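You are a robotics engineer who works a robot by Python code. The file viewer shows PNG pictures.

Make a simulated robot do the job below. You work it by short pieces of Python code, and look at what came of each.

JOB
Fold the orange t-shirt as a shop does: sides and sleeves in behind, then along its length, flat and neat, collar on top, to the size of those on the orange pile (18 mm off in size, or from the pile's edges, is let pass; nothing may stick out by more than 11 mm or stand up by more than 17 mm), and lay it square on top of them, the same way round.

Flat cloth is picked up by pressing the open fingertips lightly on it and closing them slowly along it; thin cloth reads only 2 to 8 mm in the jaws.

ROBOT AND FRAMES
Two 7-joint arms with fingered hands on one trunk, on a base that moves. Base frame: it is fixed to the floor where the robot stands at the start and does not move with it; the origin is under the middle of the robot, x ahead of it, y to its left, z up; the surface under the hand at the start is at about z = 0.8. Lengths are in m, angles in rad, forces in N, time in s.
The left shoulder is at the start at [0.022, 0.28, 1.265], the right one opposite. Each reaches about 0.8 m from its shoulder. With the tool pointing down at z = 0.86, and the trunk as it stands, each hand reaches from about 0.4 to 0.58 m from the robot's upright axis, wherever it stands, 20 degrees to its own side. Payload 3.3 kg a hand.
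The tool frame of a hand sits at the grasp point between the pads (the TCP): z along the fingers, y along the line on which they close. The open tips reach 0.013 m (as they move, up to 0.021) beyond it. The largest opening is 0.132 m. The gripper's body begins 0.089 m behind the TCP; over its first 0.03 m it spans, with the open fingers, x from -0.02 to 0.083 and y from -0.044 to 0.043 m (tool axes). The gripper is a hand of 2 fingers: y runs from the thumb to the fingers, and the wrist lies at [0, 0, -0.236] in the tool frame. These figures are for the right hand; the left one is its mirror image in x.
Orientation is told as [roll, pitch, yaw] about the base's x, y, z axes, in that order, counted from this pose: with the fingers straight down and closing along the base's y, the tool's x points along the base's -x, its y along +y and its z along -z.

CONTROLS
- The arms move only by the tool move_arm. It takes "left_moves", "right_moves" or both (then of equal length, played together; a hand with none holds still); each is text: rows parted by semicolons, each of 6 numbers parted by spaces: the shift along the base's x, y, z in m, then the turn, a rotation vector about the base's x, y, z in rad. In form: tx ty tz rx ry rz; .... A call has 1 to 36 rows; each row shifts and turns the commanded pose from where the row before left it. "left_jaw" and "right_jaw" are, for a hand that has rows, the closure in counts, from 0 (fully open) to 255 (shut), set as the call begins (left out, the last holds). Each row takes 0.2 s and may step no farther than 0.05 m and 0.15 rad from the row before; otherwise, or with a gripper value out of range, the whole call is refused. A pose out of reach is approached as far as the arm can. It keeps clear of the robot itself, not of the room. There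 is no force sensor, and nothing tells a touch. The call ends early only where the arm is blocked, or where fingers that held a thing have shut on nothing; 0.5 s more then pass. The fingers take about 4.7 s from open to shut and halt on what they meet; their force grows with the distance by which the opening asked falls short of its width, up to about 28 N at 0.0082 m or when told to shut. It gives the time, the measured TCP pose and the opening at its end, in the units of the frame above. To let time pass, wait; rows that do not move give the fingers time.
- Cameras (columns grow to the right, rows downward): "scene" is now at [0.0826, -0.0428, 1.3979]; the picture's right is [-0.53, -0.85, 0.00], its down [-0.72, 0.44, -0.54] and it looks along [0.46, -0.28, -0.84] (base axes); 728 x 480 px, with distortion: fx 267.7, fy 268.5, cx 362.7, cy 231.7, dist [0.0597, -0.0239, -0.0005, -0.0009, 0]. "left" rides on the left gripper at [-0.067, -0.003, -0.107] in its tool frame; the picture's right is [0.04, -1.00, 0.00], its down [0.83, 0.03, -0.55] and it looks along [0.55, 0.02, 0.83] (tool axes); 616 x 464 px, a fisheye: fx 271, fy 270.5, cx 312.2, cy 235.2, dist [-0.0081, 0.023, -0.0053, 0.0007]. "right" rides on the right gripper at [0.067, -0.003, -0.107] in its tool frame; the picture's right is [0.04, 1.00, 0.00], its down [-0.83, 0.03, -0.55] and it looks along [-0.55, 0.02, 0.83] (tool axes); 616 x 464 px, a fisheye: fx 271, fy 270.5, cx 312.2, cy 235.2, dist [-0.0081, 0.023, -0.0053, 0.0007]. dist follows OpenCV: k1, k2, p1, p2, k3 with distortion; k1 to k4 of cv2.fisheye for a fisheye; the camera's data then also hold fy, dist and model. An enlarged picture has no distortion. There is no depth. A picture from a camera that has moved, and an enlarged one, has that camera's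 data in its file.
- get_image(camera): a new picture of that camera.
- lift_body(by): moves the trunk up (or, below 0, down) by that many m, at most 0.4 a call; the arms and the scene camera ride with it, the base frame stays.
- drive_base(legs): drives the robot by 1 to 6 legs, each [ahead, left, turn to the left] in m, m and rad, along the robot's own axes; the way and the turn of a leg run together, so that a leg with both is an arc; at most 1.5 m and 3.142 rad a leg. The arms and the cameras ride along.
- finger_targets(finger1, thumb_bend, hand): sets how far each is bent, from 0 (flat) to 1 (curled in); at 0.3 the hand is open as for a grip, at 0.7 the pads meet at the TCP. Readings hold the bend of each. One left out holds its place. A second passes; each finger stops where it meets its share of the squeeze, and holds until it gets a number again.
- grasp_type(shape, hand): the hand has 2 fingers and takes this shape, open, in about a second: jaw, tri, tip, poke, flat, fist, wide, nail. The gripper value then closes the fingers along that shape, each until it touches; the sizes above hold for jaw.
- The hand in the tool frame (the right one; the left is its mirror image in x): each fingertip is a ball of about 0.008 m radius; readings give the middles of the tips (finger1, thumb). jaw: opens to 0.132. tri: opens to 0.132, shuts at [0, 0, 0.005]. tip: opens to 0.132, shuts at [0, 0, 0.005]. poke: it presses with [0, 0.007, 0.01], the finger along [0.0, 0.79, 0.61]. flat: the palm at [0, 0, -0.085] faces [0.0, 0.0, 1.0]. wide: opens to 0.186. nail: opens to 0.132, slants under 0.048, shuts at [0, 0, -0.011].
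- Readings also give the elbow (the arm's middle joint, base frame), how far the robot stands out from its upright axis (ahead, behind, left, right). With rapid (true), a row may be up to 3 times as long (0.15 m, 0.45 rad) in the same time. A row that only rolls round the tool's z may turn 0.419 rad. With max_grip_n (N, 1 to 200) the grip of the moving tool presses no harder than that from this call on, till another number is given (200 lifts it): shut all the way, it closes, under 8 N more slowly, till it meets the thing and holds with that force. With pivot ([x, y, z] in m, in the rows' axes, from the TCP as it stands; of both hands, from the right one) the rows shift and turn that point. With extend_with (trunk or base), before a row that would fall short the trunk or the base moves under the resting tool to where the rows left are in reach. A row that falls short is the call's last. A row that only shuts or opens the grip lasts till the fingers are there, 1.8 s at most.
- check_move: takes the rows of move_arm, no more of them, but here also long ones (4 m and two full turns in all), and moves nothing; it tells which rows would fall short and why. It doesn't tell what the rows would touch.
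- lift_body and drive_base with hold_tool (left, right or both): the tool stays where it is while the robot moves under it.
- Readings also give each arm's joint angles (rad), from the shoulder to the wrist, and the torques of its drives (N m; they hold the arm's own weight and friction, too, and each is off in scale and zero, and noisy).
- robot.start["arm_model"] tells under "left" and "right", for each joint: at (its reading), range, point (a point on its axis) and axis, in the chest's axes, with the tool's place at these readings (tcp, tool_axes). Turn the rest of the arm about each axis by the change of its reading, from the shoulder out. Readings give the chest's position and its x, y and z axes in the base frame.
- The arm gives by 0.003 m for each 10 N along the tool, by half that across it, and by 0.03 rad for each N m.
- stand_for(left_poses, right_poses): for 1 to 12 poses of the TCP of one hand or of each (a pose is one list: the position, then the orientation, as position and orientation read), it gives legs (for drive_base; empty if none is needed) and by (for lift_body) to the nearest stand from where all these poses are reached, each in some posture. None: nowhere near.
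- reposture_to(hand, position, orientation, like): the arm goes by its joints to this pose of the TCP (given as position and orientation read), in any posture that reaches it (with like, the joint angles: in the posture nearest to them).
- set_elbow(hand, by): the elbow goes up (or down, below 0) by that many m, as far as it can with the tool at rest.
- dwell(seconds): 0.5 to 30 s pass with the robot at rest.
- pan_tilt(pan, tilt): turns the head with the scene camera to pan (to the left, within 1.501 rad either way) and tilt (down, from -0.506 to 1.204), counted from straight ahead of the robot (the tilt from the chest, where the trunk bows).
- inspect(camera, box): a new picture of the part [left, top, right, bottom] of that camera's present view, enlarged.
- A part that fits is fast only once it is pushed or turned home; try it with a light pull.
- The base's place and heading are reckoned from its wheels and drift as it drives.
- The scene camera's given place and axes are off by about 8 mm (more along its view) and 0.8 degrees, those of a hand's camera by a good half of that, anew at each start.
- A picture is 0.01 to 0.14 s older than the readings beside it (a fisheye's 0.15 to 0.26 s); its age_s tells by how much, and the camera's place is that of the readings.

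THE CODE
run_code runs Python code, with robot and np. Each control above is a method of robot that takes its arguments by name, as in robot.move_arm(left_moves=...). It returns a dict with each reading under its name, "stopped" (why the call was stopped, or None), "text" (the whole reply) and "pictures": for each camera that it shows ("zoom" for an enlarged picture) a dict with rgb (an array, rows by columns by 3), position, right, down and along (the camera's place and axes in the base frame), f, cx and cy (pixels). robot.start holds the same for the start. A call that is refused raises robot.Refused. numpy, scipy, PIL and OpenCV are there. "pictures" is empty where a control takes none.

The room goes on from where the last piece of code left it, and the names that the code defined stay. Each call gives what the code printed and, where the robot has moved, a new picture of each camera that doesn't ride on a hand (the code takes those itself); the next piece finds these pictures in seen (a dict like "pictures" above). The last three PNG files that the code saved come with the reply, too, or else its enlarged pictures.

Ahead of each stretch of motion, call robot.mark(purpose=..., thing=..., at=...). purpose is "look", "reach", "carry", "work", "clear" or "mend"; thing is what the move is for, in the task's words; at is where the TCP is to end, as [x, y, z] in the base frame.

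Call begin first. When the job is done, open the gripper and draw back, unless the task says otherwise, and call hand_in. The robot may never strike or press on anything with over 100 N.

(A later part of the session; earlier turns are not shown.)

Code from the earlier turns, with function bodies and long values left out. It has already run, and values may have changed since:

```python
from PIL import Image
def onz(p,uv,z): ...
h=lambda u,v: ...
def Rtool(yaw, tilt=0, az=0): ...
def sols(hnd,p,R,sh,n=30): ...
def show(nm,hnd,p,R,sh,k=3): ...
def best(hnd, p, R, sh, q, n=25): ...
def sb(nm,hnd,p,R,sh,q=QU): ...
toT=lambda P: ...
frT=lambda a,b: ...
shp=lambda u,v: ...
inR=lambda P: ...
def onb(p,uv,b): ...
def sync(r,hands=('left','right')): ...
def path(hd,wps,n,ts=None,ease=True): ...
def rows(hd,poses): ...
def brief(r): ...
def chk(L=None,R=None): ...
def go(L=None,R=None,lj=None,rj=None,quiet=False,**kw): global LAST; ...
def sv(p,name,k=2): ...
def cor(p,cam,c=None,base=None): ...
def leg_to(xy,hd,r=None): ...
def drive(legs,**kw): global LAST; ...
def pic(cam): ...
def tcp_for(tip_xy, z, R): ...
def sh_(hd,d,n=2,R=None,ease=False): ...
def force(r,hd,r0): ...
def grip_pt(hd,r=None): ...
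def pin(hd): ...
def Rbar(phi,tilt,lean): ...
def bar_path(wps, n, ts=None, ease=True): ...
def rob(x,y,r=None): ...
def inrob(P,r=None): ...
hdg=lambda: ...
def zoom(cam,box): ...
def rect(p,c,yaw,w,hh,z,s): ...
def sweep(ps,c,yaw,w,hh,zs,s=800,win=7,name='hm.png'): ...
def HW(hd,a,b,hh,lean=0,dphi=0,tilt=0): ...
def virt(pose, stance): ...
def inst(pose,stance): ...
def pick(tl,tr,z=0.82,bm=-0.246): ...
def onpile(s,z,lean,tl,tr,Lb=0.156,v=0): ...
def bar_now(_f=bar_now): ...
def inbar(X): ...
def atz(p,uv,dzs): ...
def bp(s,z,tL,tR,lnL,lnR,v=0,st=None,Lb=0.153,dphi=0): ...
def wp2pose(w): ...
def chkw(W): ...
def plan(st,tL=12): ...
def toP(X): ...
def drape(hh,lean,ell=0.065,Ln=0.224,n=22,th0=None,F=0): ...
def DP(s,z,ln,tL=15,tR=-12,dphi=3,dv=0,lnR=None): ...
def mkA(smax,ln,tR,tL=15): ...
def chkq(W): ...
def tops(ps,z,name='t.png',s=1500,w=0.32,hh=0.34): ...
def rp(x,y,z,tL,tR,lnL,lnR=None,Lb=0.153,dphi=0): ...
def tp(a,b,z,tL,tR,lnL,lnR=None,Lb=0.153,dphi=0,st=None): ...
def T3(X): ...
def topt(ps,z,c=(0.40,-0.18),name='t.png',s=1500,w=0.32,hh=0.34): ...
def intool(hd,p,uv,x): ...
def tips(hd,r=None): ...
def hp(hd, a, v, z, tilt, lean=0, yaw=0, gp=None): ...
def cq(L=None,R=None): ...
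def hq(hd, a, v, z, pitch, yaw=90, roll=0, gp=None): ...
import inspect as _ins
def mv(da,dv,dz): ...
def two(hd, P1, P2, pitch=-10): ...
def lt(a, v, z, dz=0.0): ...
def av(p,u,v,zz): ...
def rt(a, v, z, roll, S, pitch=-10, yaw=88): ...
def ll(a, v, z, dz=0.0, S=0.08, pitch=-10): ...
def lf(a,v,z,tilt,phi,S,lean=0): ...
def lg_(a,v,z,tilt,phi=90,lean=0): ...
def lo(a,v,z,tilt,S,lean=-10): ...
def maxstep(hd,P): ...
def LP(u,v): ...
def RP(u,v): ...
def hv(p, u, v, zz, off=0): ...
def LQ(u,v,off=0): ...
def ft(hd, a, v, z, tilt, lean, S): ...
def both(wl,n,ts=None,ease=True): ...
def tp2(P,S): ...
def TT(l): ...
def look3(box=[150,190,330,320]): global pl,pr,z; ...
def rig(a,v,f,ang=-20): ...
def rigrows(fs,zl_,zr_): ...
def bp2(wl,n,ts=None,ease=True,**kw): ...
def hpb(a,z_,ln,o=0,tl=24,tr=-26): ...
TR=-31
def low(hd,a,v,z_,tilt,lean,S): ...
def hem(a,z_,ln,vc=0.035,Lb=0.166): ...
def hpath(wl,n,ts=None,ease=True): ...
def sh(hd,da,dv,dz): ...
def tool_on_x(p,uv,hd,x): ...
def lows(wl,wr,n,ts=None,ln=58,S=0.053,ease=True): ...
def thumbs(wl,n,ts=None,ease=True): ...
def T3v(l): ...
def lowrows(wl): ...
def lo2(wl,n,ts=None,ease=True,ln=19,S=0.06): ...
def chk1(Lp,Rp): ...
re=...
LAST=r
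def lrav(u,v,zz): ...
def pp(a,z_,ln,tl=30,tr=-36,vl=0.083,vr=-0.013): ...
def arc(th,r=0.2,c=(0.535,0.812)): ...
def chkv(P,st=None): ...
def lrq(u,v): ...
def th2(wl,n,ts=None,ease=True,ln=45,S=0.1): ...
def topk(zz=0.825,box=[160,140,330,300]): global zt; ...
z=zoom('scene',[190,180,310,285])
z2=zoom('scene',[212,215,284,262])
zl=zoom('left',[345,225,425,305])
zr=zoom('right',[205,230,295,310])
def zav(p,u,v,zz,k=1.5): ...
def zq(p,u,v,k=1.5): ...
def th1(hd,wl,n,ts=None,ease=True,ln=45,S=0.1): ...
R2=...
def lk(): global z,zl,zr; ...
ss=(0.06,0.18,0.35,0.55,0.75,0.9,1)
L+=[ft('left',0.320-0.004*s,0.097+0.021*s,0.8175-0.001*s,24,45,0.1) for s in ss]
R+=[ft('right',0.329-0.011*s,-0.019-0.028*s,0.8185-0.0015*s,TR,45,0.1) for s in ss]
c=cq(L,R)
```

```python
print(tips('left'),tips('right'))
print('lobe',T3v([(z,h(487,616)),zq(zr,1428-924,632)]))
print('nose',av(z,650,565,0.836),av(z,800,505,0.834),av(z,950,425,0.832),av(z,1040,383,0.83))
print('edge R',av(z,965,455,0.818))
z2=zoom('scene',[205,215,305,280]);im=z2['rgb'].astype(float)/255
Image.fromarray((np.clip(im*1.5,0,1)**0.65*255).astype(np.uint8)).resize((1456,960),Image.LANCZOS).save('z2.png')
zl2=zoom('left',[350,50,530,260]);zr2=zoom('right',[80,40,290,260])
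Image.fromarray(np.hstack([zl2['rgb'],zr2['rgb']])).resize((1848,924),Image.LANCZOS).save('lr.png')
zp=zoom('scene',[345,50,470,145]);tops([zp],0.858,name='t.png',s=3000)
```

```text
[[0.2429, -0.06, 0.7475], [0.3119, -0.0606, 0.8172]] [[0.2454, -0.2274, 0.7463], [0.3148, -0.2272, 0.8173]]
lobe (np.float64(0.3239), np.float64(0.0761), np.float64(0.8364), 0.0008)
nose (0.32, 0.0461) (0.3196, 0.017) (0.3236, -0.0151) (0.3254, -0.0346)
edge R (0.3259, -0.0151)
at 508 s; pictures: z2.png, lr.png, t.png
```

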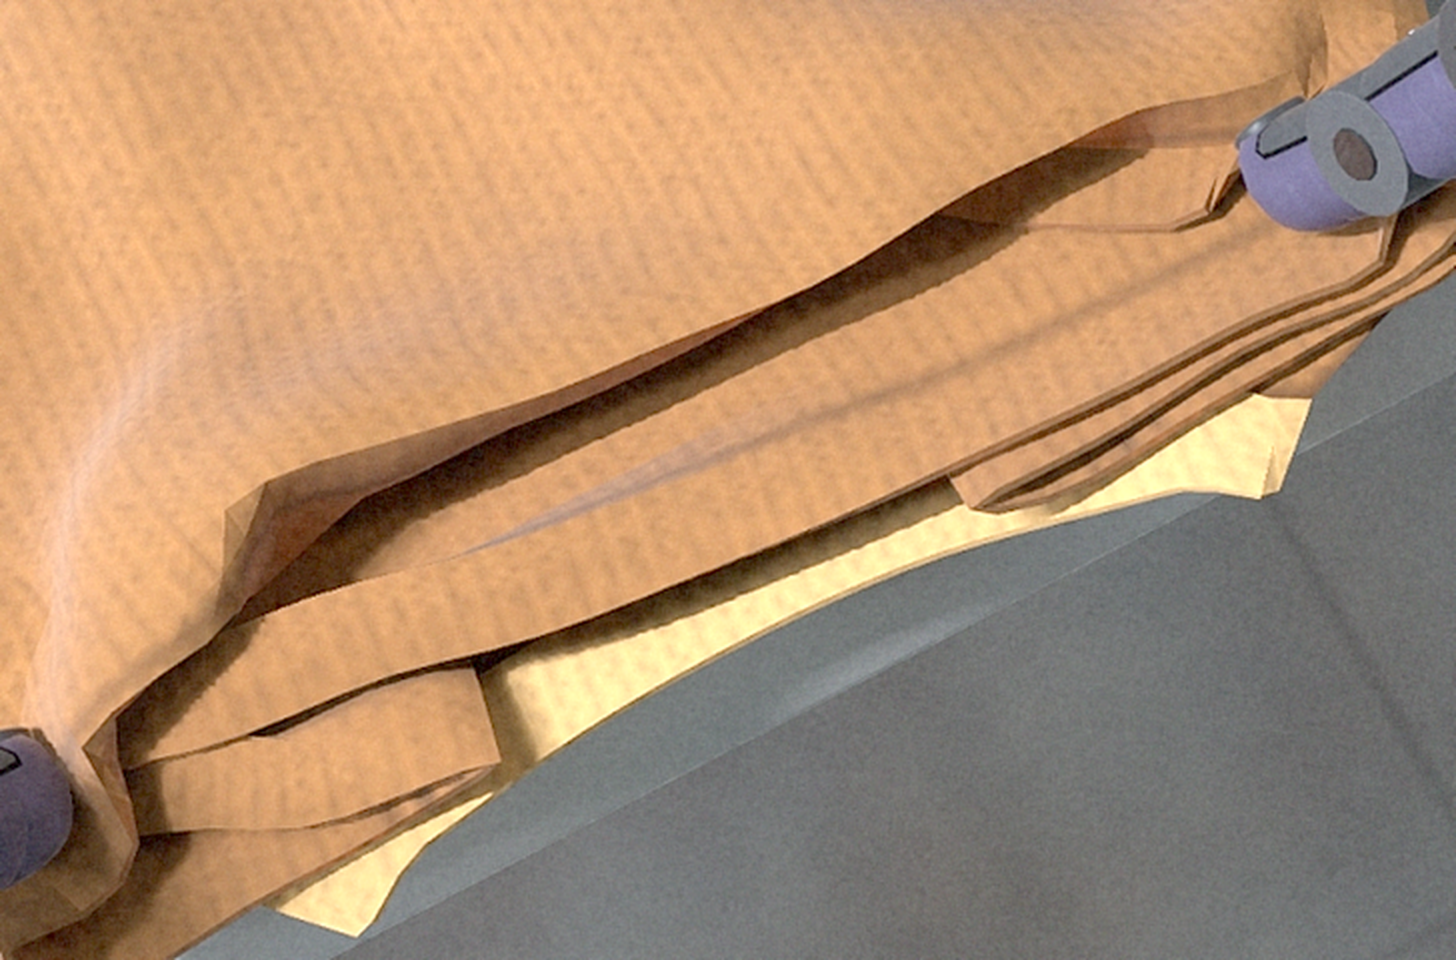

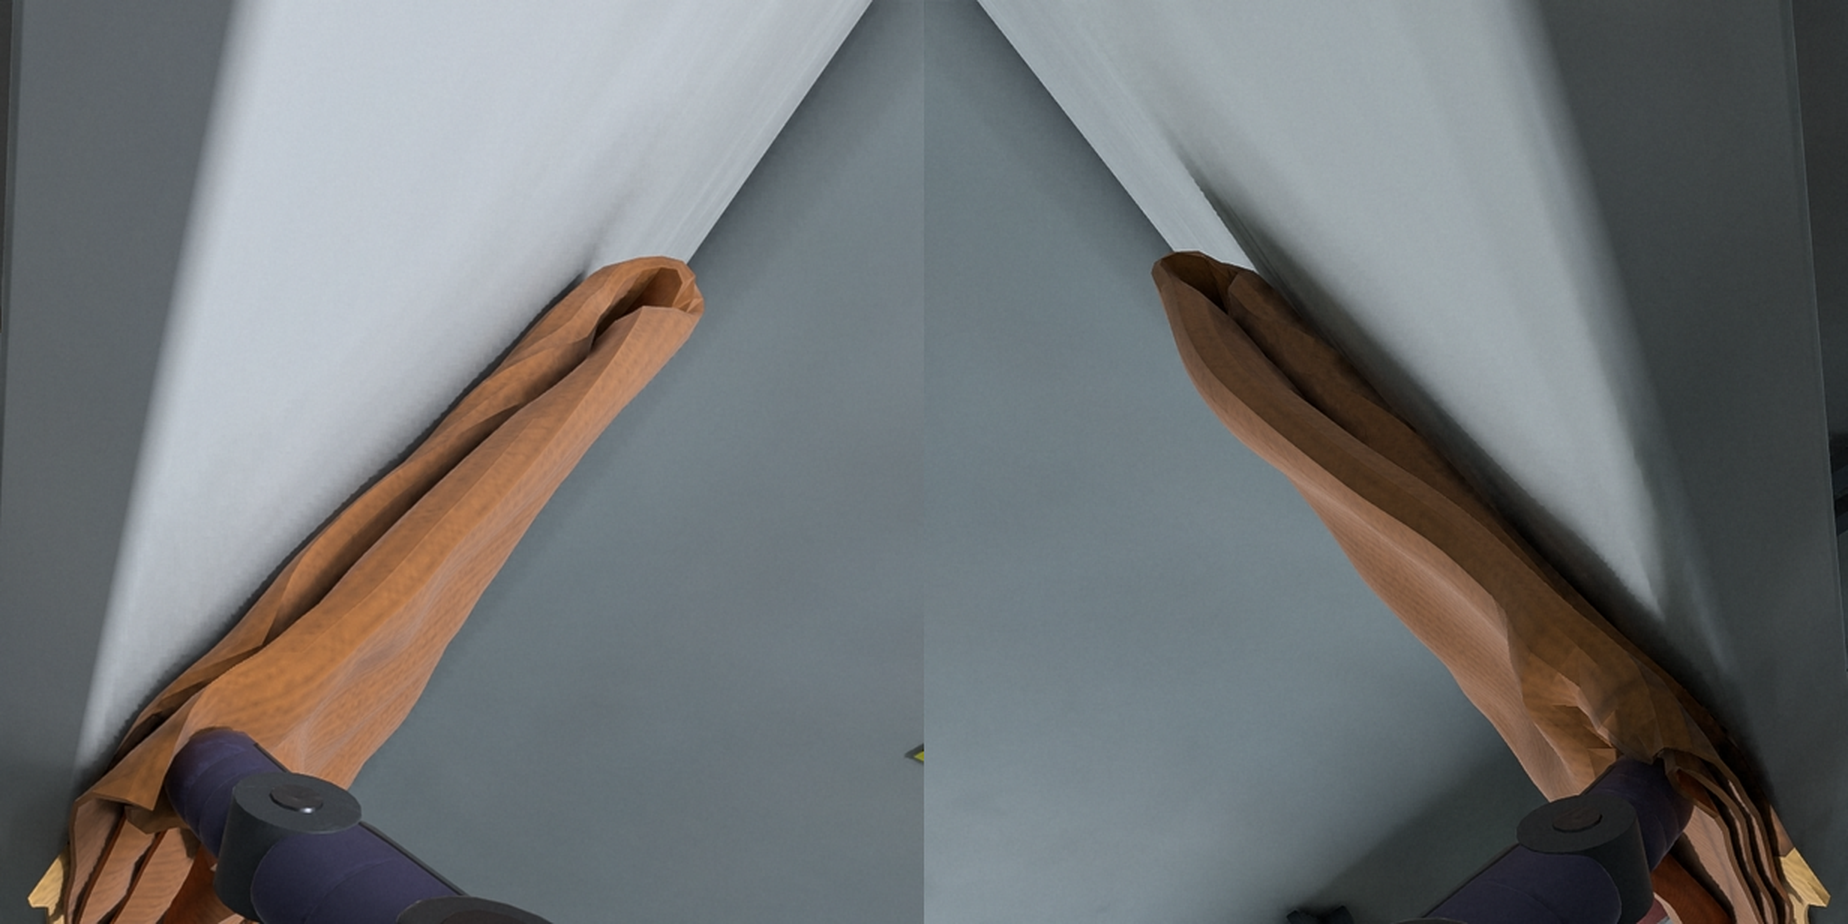

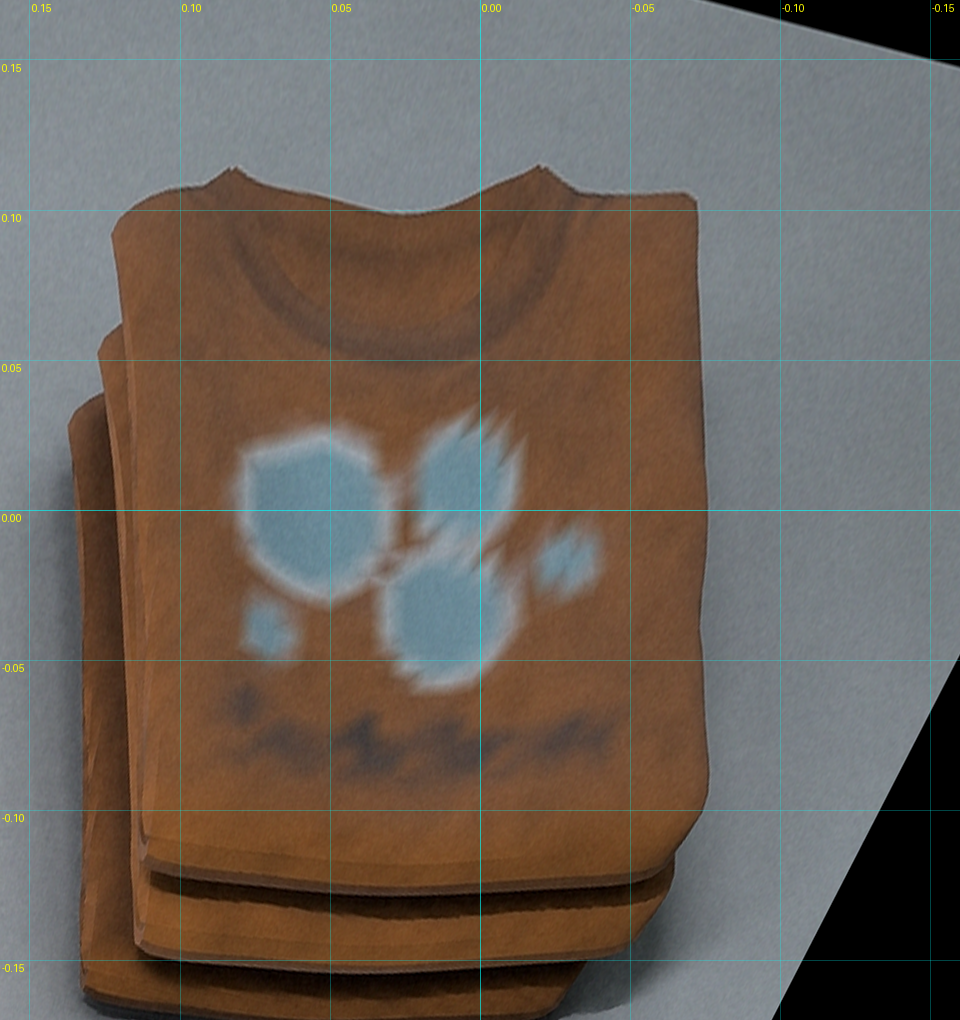

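```python
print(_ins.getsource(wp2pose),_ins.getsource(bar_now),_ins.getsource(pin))
print('table edge',zav(zl,118,100,0.775),zav(zl,118,100,0.79),zav(zl,300,30,0.8005),zav(zl,283,30,0.8005))
def short(t):
    out=[]
    for l in t.split(' | '):
        m=re.search(r'(left|right) hand would fall short: row ([0-9, ]+) \(row \d+: ([^;]*); short by ([0-9.]+) m and ([0-9.]+)',l)
        out.append('%s r%s %s %s/%s'%(m.group(1)[0],m.group(2),m.group(3)[:22],m.group(4),m.group(5)) if m else l[:24])
    return ' | '.join(out)
def drape(st,dz,tL,tR,l0,l1,lR1,v=0.012):
    S_=[(-0.14,1.075,0),(-0.125,1.045,0),(-0.07,1.02,0.25),(0.0,0.97,0.6),(0.045,0.925,0.9),(0.06,0.905,1)]
    W=[bp(s,z_-dz,tL,tR,l0+(l1-l0)*f,l0+(lR1-l0)*f,v,st,0.144) for s,z_,f in S_]
    W.append(bp(0.135,0.925-dz,tL,tR,max(l1,40),max(lR1,45),v,st,0.144))
    return W
for st in ((0.158,-0.222,-37),):
  for dz in (0,0.05):
    for tL,tR in ((30,-15),(30,-25),(35,-8)):
      for l0,l1,lR1 in ((20,20,30),(25,30,35)):
        print(st,dz,tL,tR,l0,l1,lR1,short(chkq(drape(st,dz,tL,tR,l0,l1,lR1))))
```

```text
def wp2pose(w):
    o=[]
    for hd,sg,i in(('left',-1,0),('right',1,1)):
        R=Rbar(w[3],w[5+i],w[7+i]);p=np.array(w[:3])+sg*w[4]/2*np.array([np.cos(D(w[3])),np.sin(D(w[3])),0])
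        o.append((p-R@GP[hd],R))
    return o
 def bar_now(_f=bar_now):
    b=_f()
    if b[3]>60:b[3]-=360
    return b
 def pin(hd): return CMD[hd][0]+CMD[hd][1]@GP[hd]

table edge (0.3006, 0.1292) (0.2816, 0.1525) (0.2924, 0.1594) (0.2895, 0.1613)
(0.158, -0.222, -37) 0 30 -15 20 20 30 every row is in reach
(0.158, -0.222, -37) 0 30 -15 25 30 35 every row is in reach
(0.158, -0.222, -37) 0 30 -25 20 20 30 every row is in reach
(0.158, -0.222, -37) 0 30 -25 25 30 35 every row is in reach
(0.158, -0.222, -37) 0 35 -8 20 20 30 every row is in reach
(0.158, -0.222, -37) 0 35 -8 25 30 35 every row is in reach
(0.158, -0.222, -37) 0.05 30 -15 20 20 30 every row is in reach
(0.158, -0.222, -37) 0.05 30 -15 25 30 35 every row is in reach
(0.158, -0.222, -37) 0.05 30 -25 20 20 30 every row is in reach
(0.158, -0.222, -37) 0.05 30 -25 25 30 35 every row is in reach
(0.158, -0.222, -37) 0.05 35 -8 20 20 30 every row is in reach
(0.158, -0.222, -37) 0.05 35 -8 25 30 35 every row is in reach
at 508 s; pictures: scene
```

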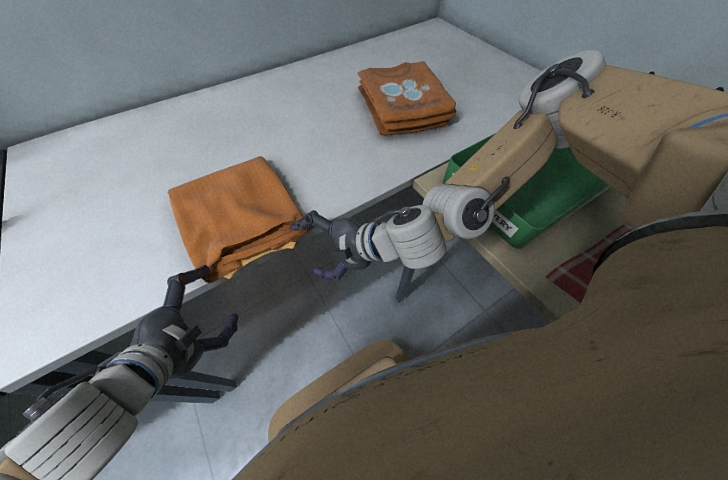

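```python
st=(0.158,-0.222,-37)
for tL,tR in ((30,-15),(35,-5),(24,-25)):
    for l0,l1,lR1 in ((10,10,25),(10,0,20),(10,10,15)):
        print(tL,tR,l0,l1,lR1,short(chkq(drape(st,0,tL,tR,l0,l1,lR1))))
ps=zoom('scene',[100,200,400,360]);sv(ps,'z.png',2)
print(T3(zl['position']),T3(zr['position']))
for zz in (0.8,0.797,0.794): print(zz,zav(zl,283,30,zz),zav(zl,262,200,zz),zav(zr,1500-924,60,zz))
for zz in (0.77,0.775,0.78): print(zz,zav(zl,118,100,zz),zav(zr,1690-924,100,zz))
```

```text
30 -15 10 10 25 every row is in reach
30 -15 10 0 20 every row is in reach
30 -15 10 10 15 r r5, 6 joint 3 at its end (1  0.01/0.0
35 -5 10 10 25 every row is in reach
35 -5 10 0 20 every row is in reach
35 -5 10 10 15 r r6 joint 3 at its end (1  0.026/0.0
24 -25 10 10 25 every row is in reach
24 -25 10 0 20 l r6 the arm would meet the 0.023/0.017
24 -25 10 10 15 r r5, 6, 7 joint 3 at its end (1  0.016/0.0
[0.2213 0.0465 0.8377] [ 0.2399 -0.3385  0.8275]
0.8 (0.2905, 0.1604) (0.2935, 0.1365) (0.2966, -0.0883)
0.797 (0.296, 0.1552) (0.2993, 0.1294) (0.3027, -0.0807)
0.794 (0.3015, 0.1499) (0.305, 0.1222) (0.3089, -0.073)
0.77 (0.3069, 0.1214) (0.3111, -0.0454)
0.775 (0.3006, 0.1292) (0.3049, -0.0552)
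0.78 (0.2942, 0.137) (0.2987, -0.065)
at 508 s; pictures: scene, z.png
```

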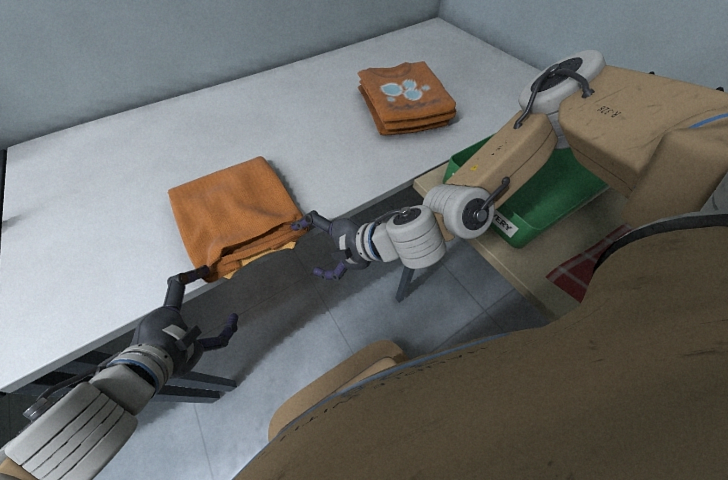

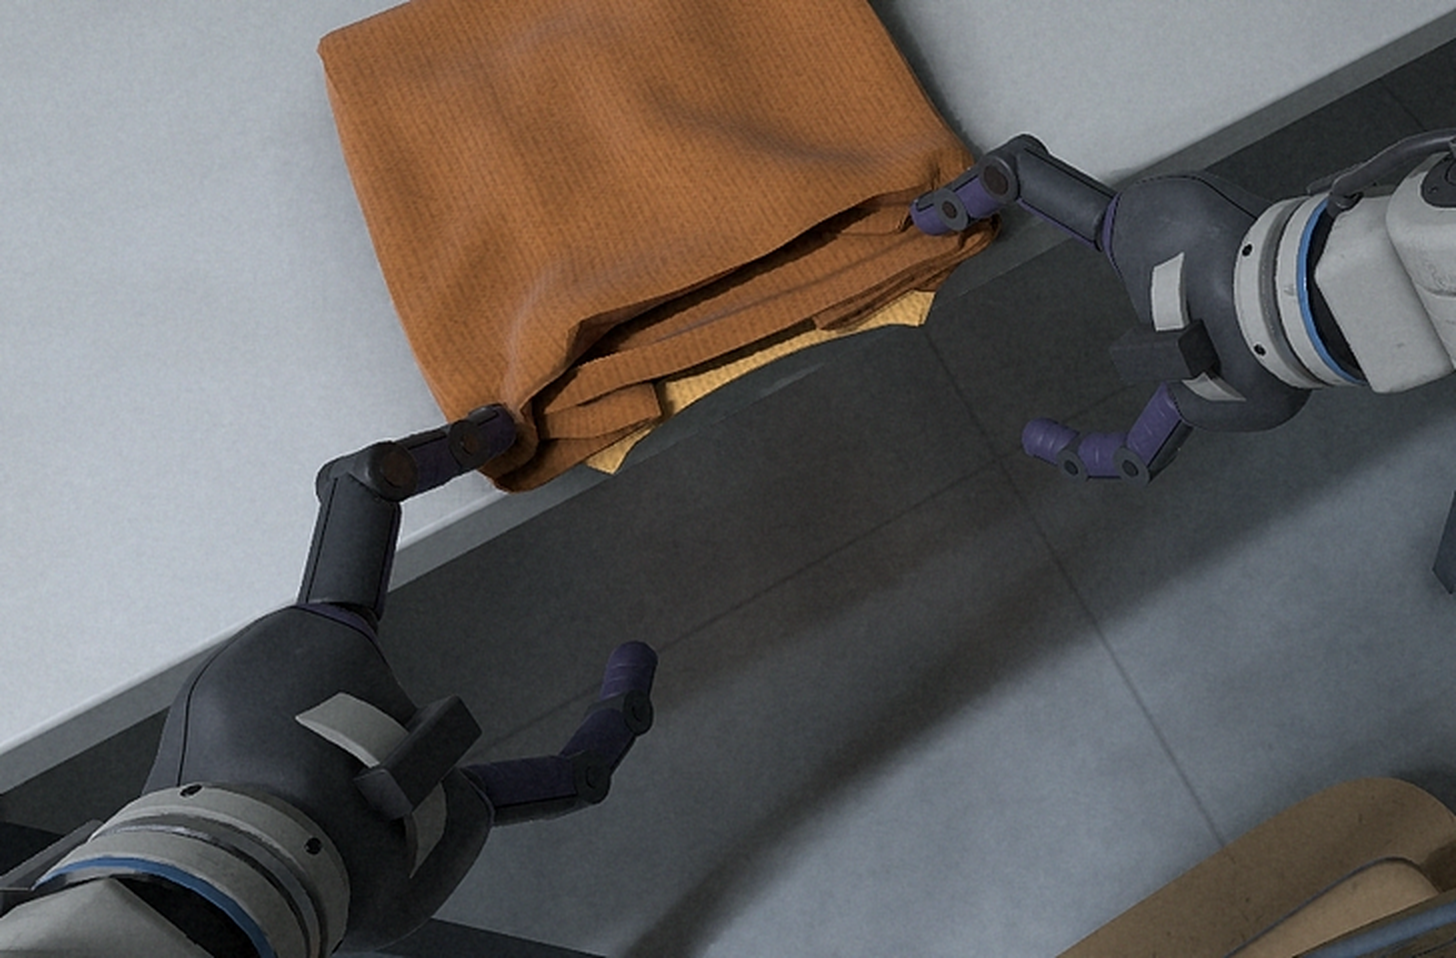

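```python
vl,vr=0.106,-0.039
L,R=th2([((0.317,0.118,0.84,45,0.094),(0.319,-0.046,0.84,45,0.094)),((0.346,vl+0.001,0.846,46,0.085),(0.346,vr,0.846,46,0.085)),((0.3495,vl,0.8165,46,0.085),(0.3495,vr,0.8165,46,0.085))],9,[0.3,0.62,1])
c=cq(L,R);print(c)
for P_ in (L,R): print([np.round(T3(p[0]+p[1]@np.array([0,max(0.1-0.0056*(i+1),0.085)/2,0.005]))[[0,2]],3).tolist() for i,p in enumerate(P_)])
tab=[(0.079,43,0.346),(0.0735,41,0.344),(0.068,42,0.338),(0.062,44,0.332),(0.0565,47,0.326),(0.051,50,0.320),(0.0455,54,0.314),(0.04,58,0.308),(0.04,58,0.304)]
LD=[ft('left',a+0.0035,vl,0.816,24,ln,S_) for S_,ln,a in tab];RD=[ft('right',a+0.0035,vr,0.816,TR,ln,S_) for S_,ln,a in tab]
print(cq(L+LD,R+RD))
```

```text
every row is in reach
[[0.248, 0.756], [0.25, 0.768], [0.254, 0.777], [0.266, 0.782], [0.284, 0.785], [0.288, 0.783], [0.29, 0.776], [0.29, 0.765], [0.29, 0.755]]
[[0.25, 0.756], [0.252, 0.768], [0.256, 0.777], [0.268, 0.782], [0.284, 0.785], [0.288, 0.783], [0.29, 0.776], [0.29, 0.765], [0.29, 0.755]]
every row is in reach
at 508 s; pictures: scene
```

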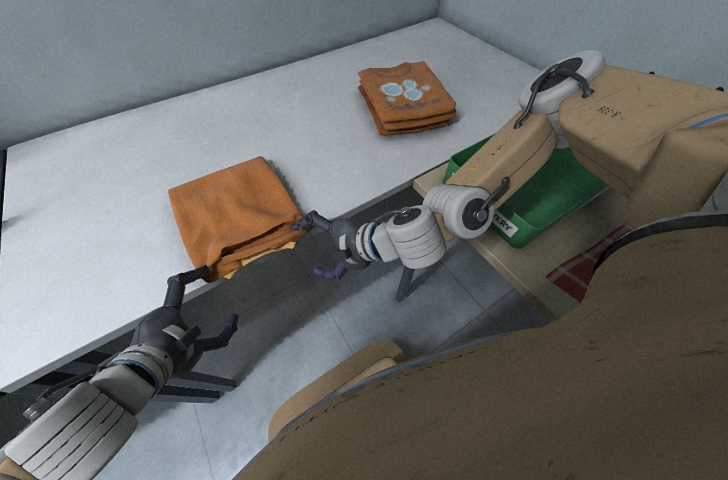

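```python
robot.mark(purpose='reach',thing='collar end of the folded orange t-shirt',at=[float(x) for x in RD[-1][0]])
Lrest,Rrest=L[6:],R[6:]
go(L[:6],R[:6],lj=124,rj=124,quiet=True);print(tips('left'),tips('right'))
lk()
```

```text
[[0.2855, -0.0713, 0.7843], [0.3446, -0.0725, 0.8452]] [[0.2836, -0.2196, 0.7835], [0.3438, -0.2201, 0.8437]]
at 510 s; pictures: scene, z.png, t.png, lr.png
```

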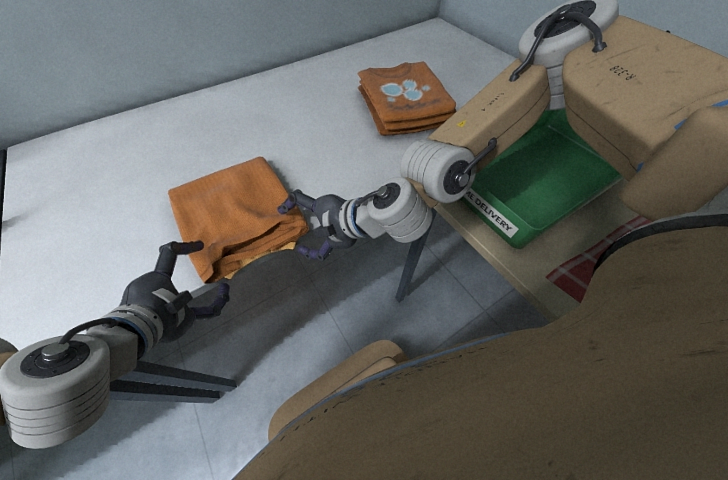

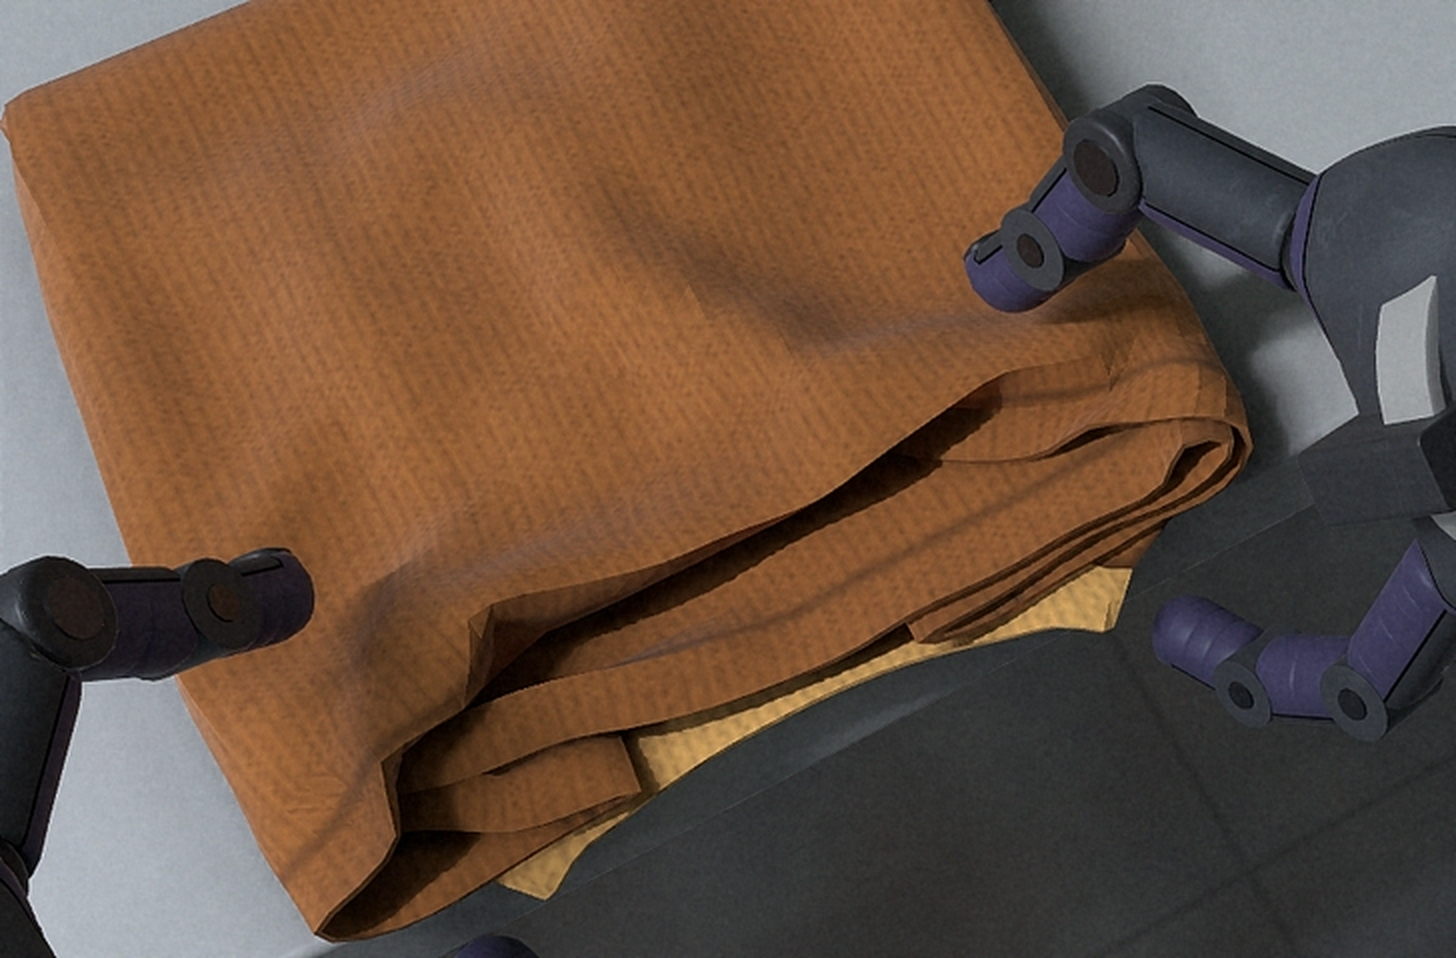

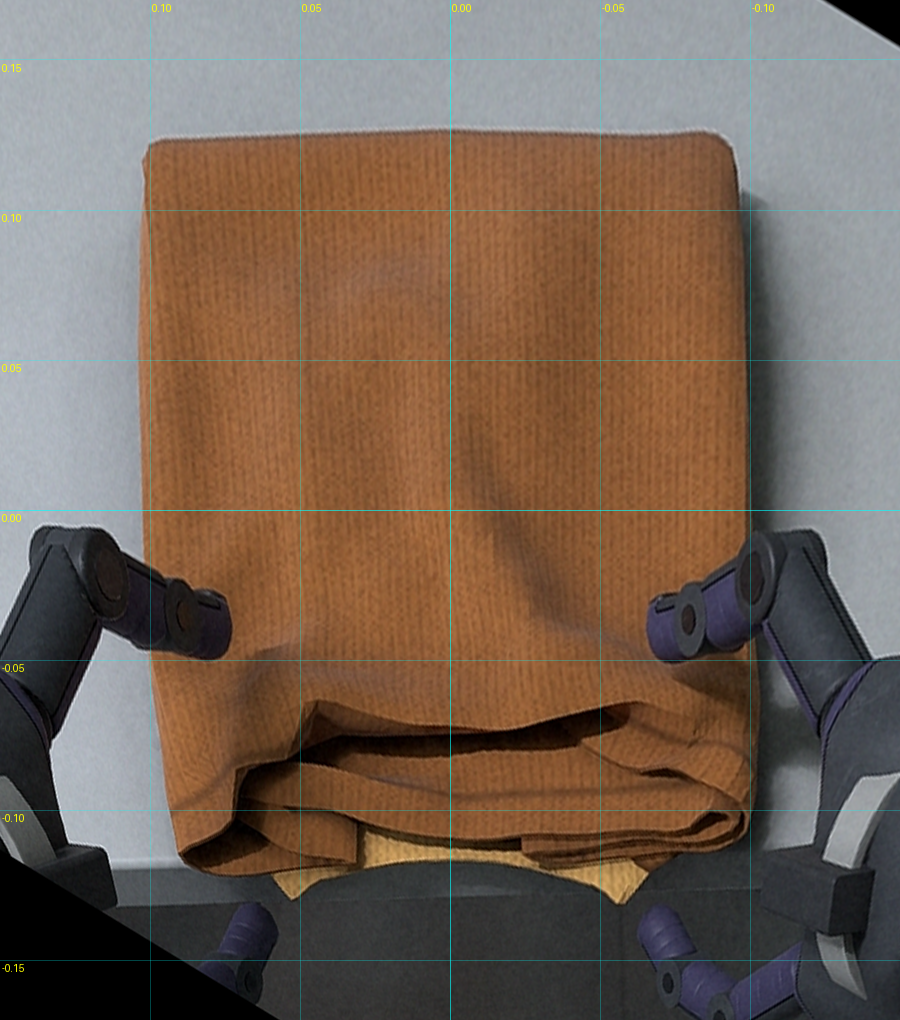

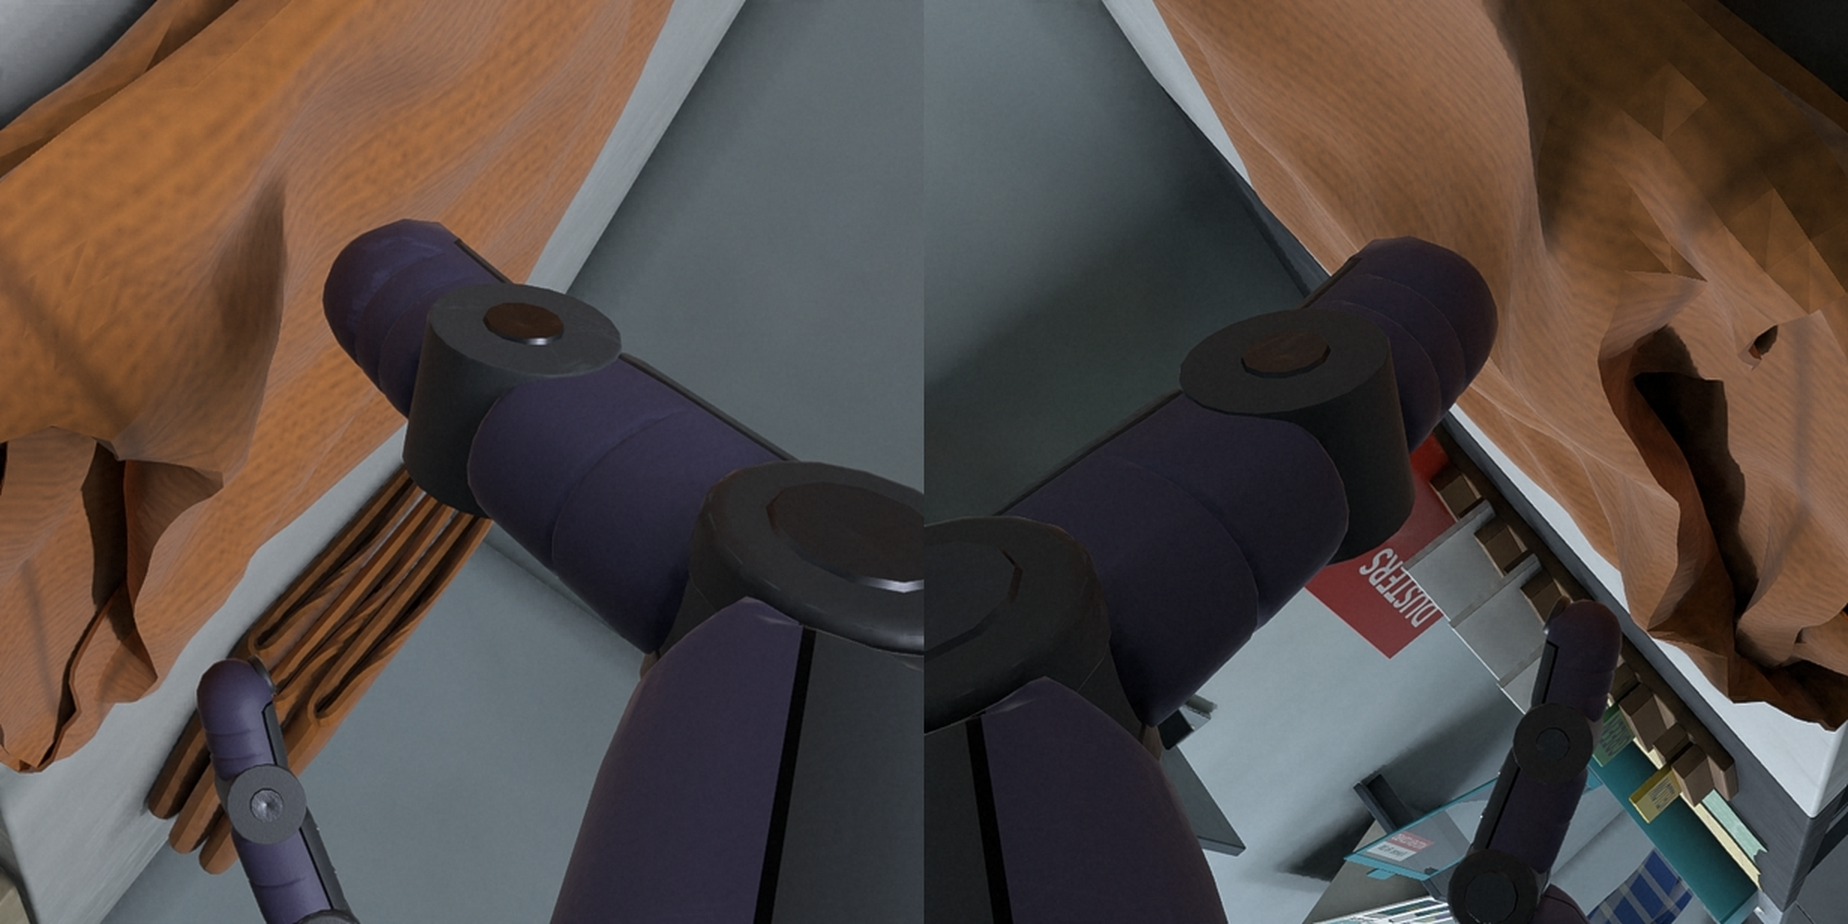

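```python
r0=LAST
go(Lrest,Rrest,quiet=True);print(tips('left'),tips('right'),force(LAST,'left',r0),force(LAST,'right',r0))
print(cq(LD[:5],RD[:5]))
go(LD[:5],RD[:5],lj=179,rj=179,quiet=True);print(tips('left'),tips('right'),force(LAST,'left',r0),force(LAST,'right',r0))
z=zoom('scene',[190,180,310,285]);sv(z,'z.png',2);topk()
zl=zoom('left',[230,130,450,340]);zr=zoom('right',[180,130,400,340])
Image.fromarray(np.hstack([zl['rgb'],zr['rgb']])).resize((1848,924),Image.LANCZOS).save('lr.png')
```

```text
[[0.2881, -0.072, 0.7561], [0.3472, -0.0732, 0.817]] [[0.2859, -0.2203, 0.7553], [0.3456, -0.2195, 0.8164]] [ 3.5843 -1.1861 -1.5969] [ 0.5883 -0.0049  1.0832]
every row is in reach
[[0.2873, -0.073, 0.772], [0.329, -0.0731, 0.8167]] [[0.2878, -0.2193, 0.7736], [0.3263, -0.2196, 0.817]] [ 2.8872 -0.6496 -0.6099] [2.5932 1.0014 0.1356]
at 513 s; pictures: scene, z.png, t.png, lr.png
```

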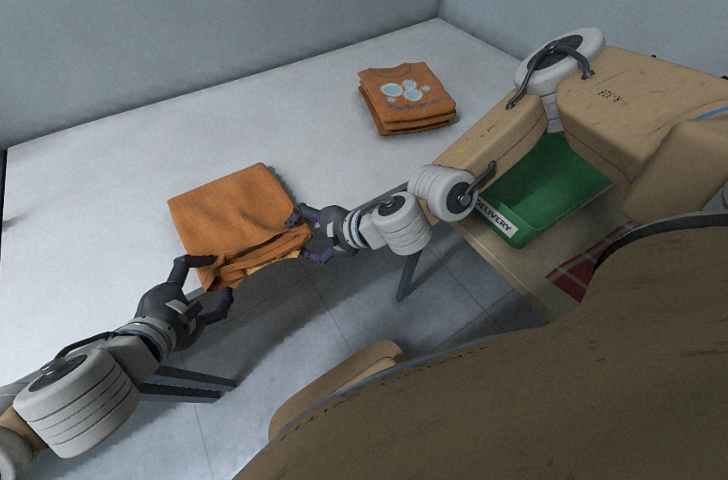

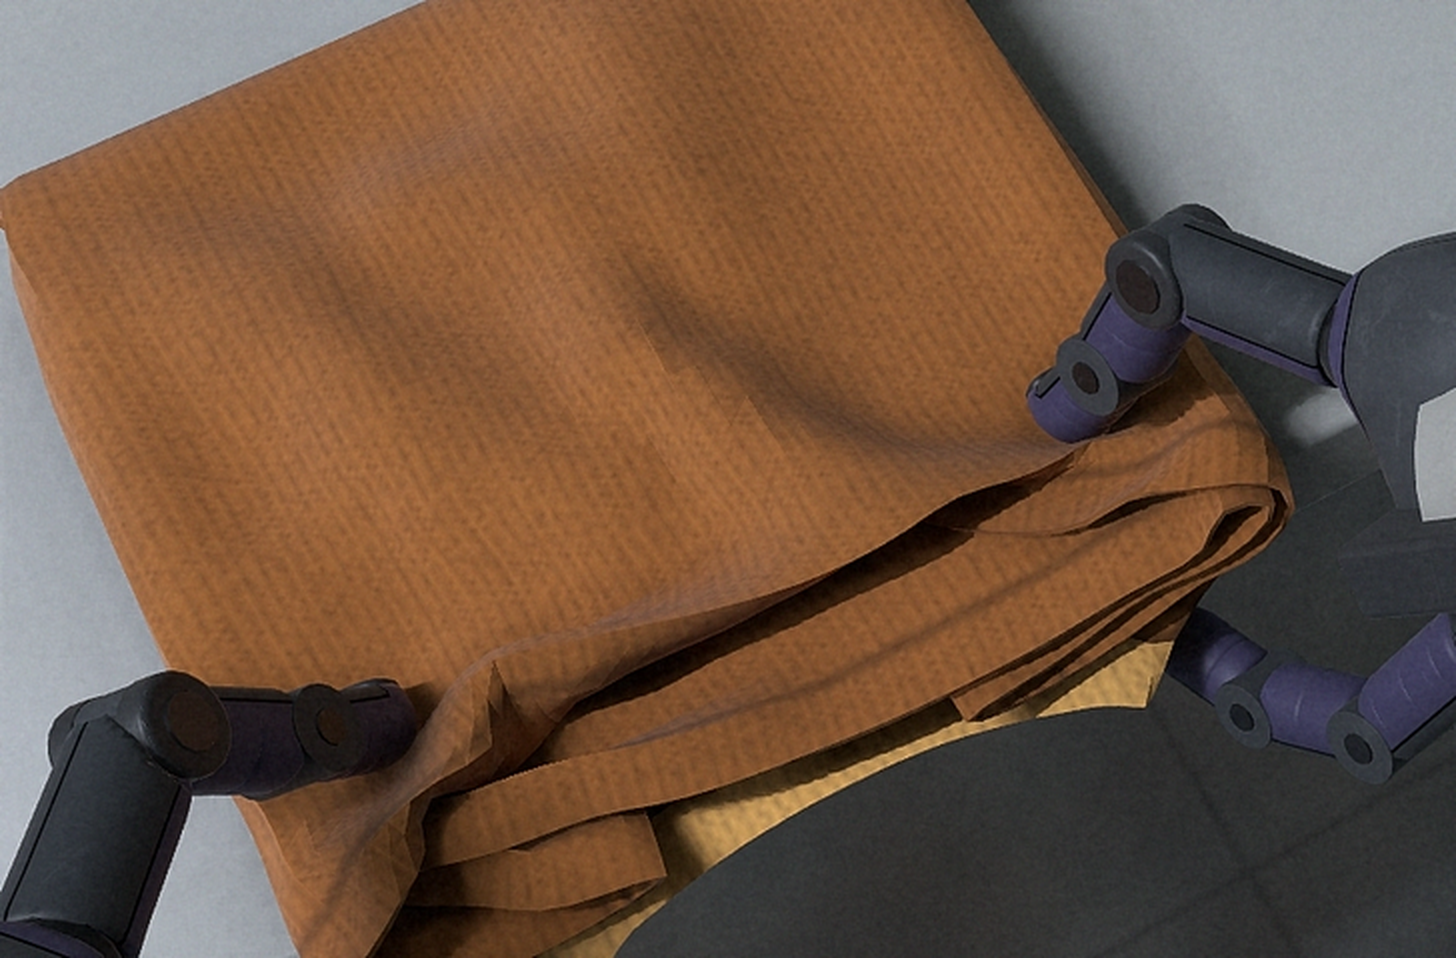

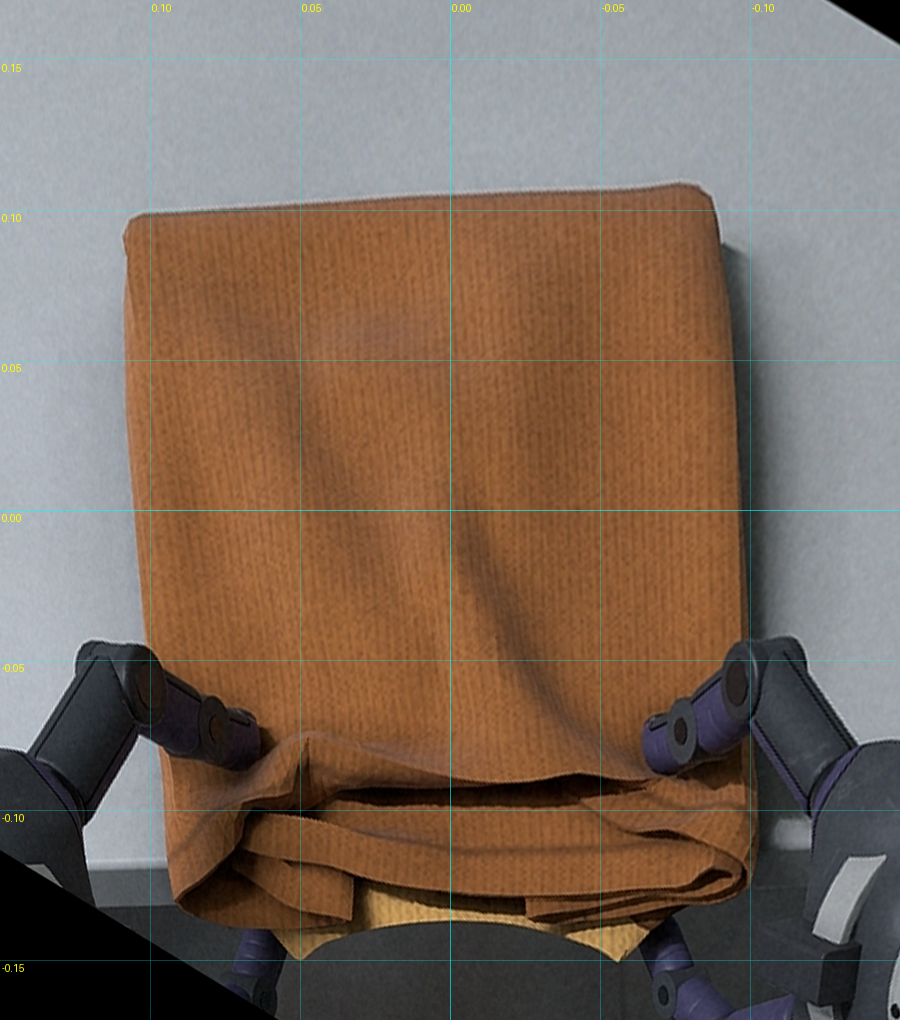

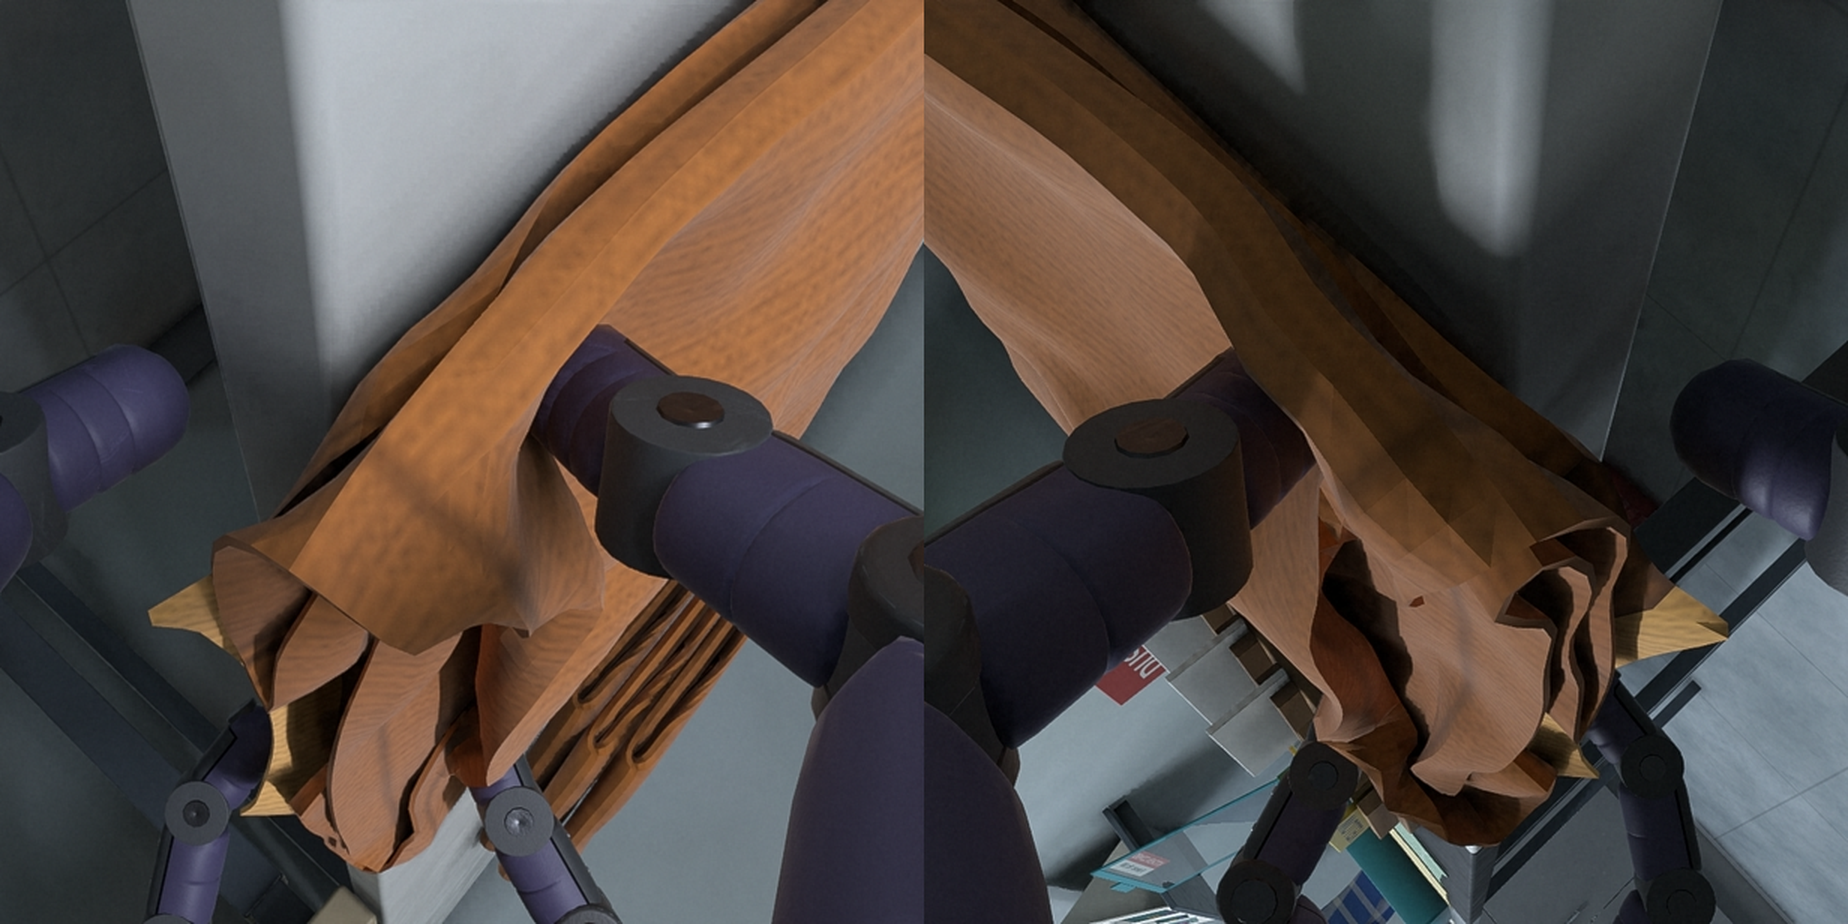

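```python
tab2=[(0.051,50,0.3215),(0.0455,54,0.3155),(0.04,58,0.3095),(0.04,58,0.305)]
LD=[ft('left',a+0.003,vl,0.816,24,ln,S_) for S_,ln,a in tab2];RD=[ft('right',a+0.002,vr,0.8155,TR,ln,S_) for S_,ln,a in tab2]
c=cq(LD,RD);print(c)
go(LD,RD,lj=210,rj=210,quiet=True);print(tips('left'),tips('right'),force(LAST,'left',r0),force(LAST,'right',r0))
def lk2():
    global z,zl,zr
    z=zoom('scene',[185,190,325,305]);sv(z,'z.png',2);topk(box=[150,140,340,315])
    zl=zoom('left',[230,130,450,340]);zr=zoom('right',[180,130,400,340])
    Image.fromarray(np.hstack([zl['rgb'],zr['rgb']])).resize((1848,924),Image.LANCZOS).save('lr.png')
lk2()
```

```text
every row is in reach
[[0.2844, -0.0724, 0.7805], [0.3069, -0.0731, 0.8162]] [[0.2842, -0.222, 0.7912], [0.3016, -0.2205, 0.8145]] [ 5.2314  0.2175 -2.9353] [6.7882 1.1937 0.2253]
at 515 s; pictures: scene, z.png, t.png, lr.png
```

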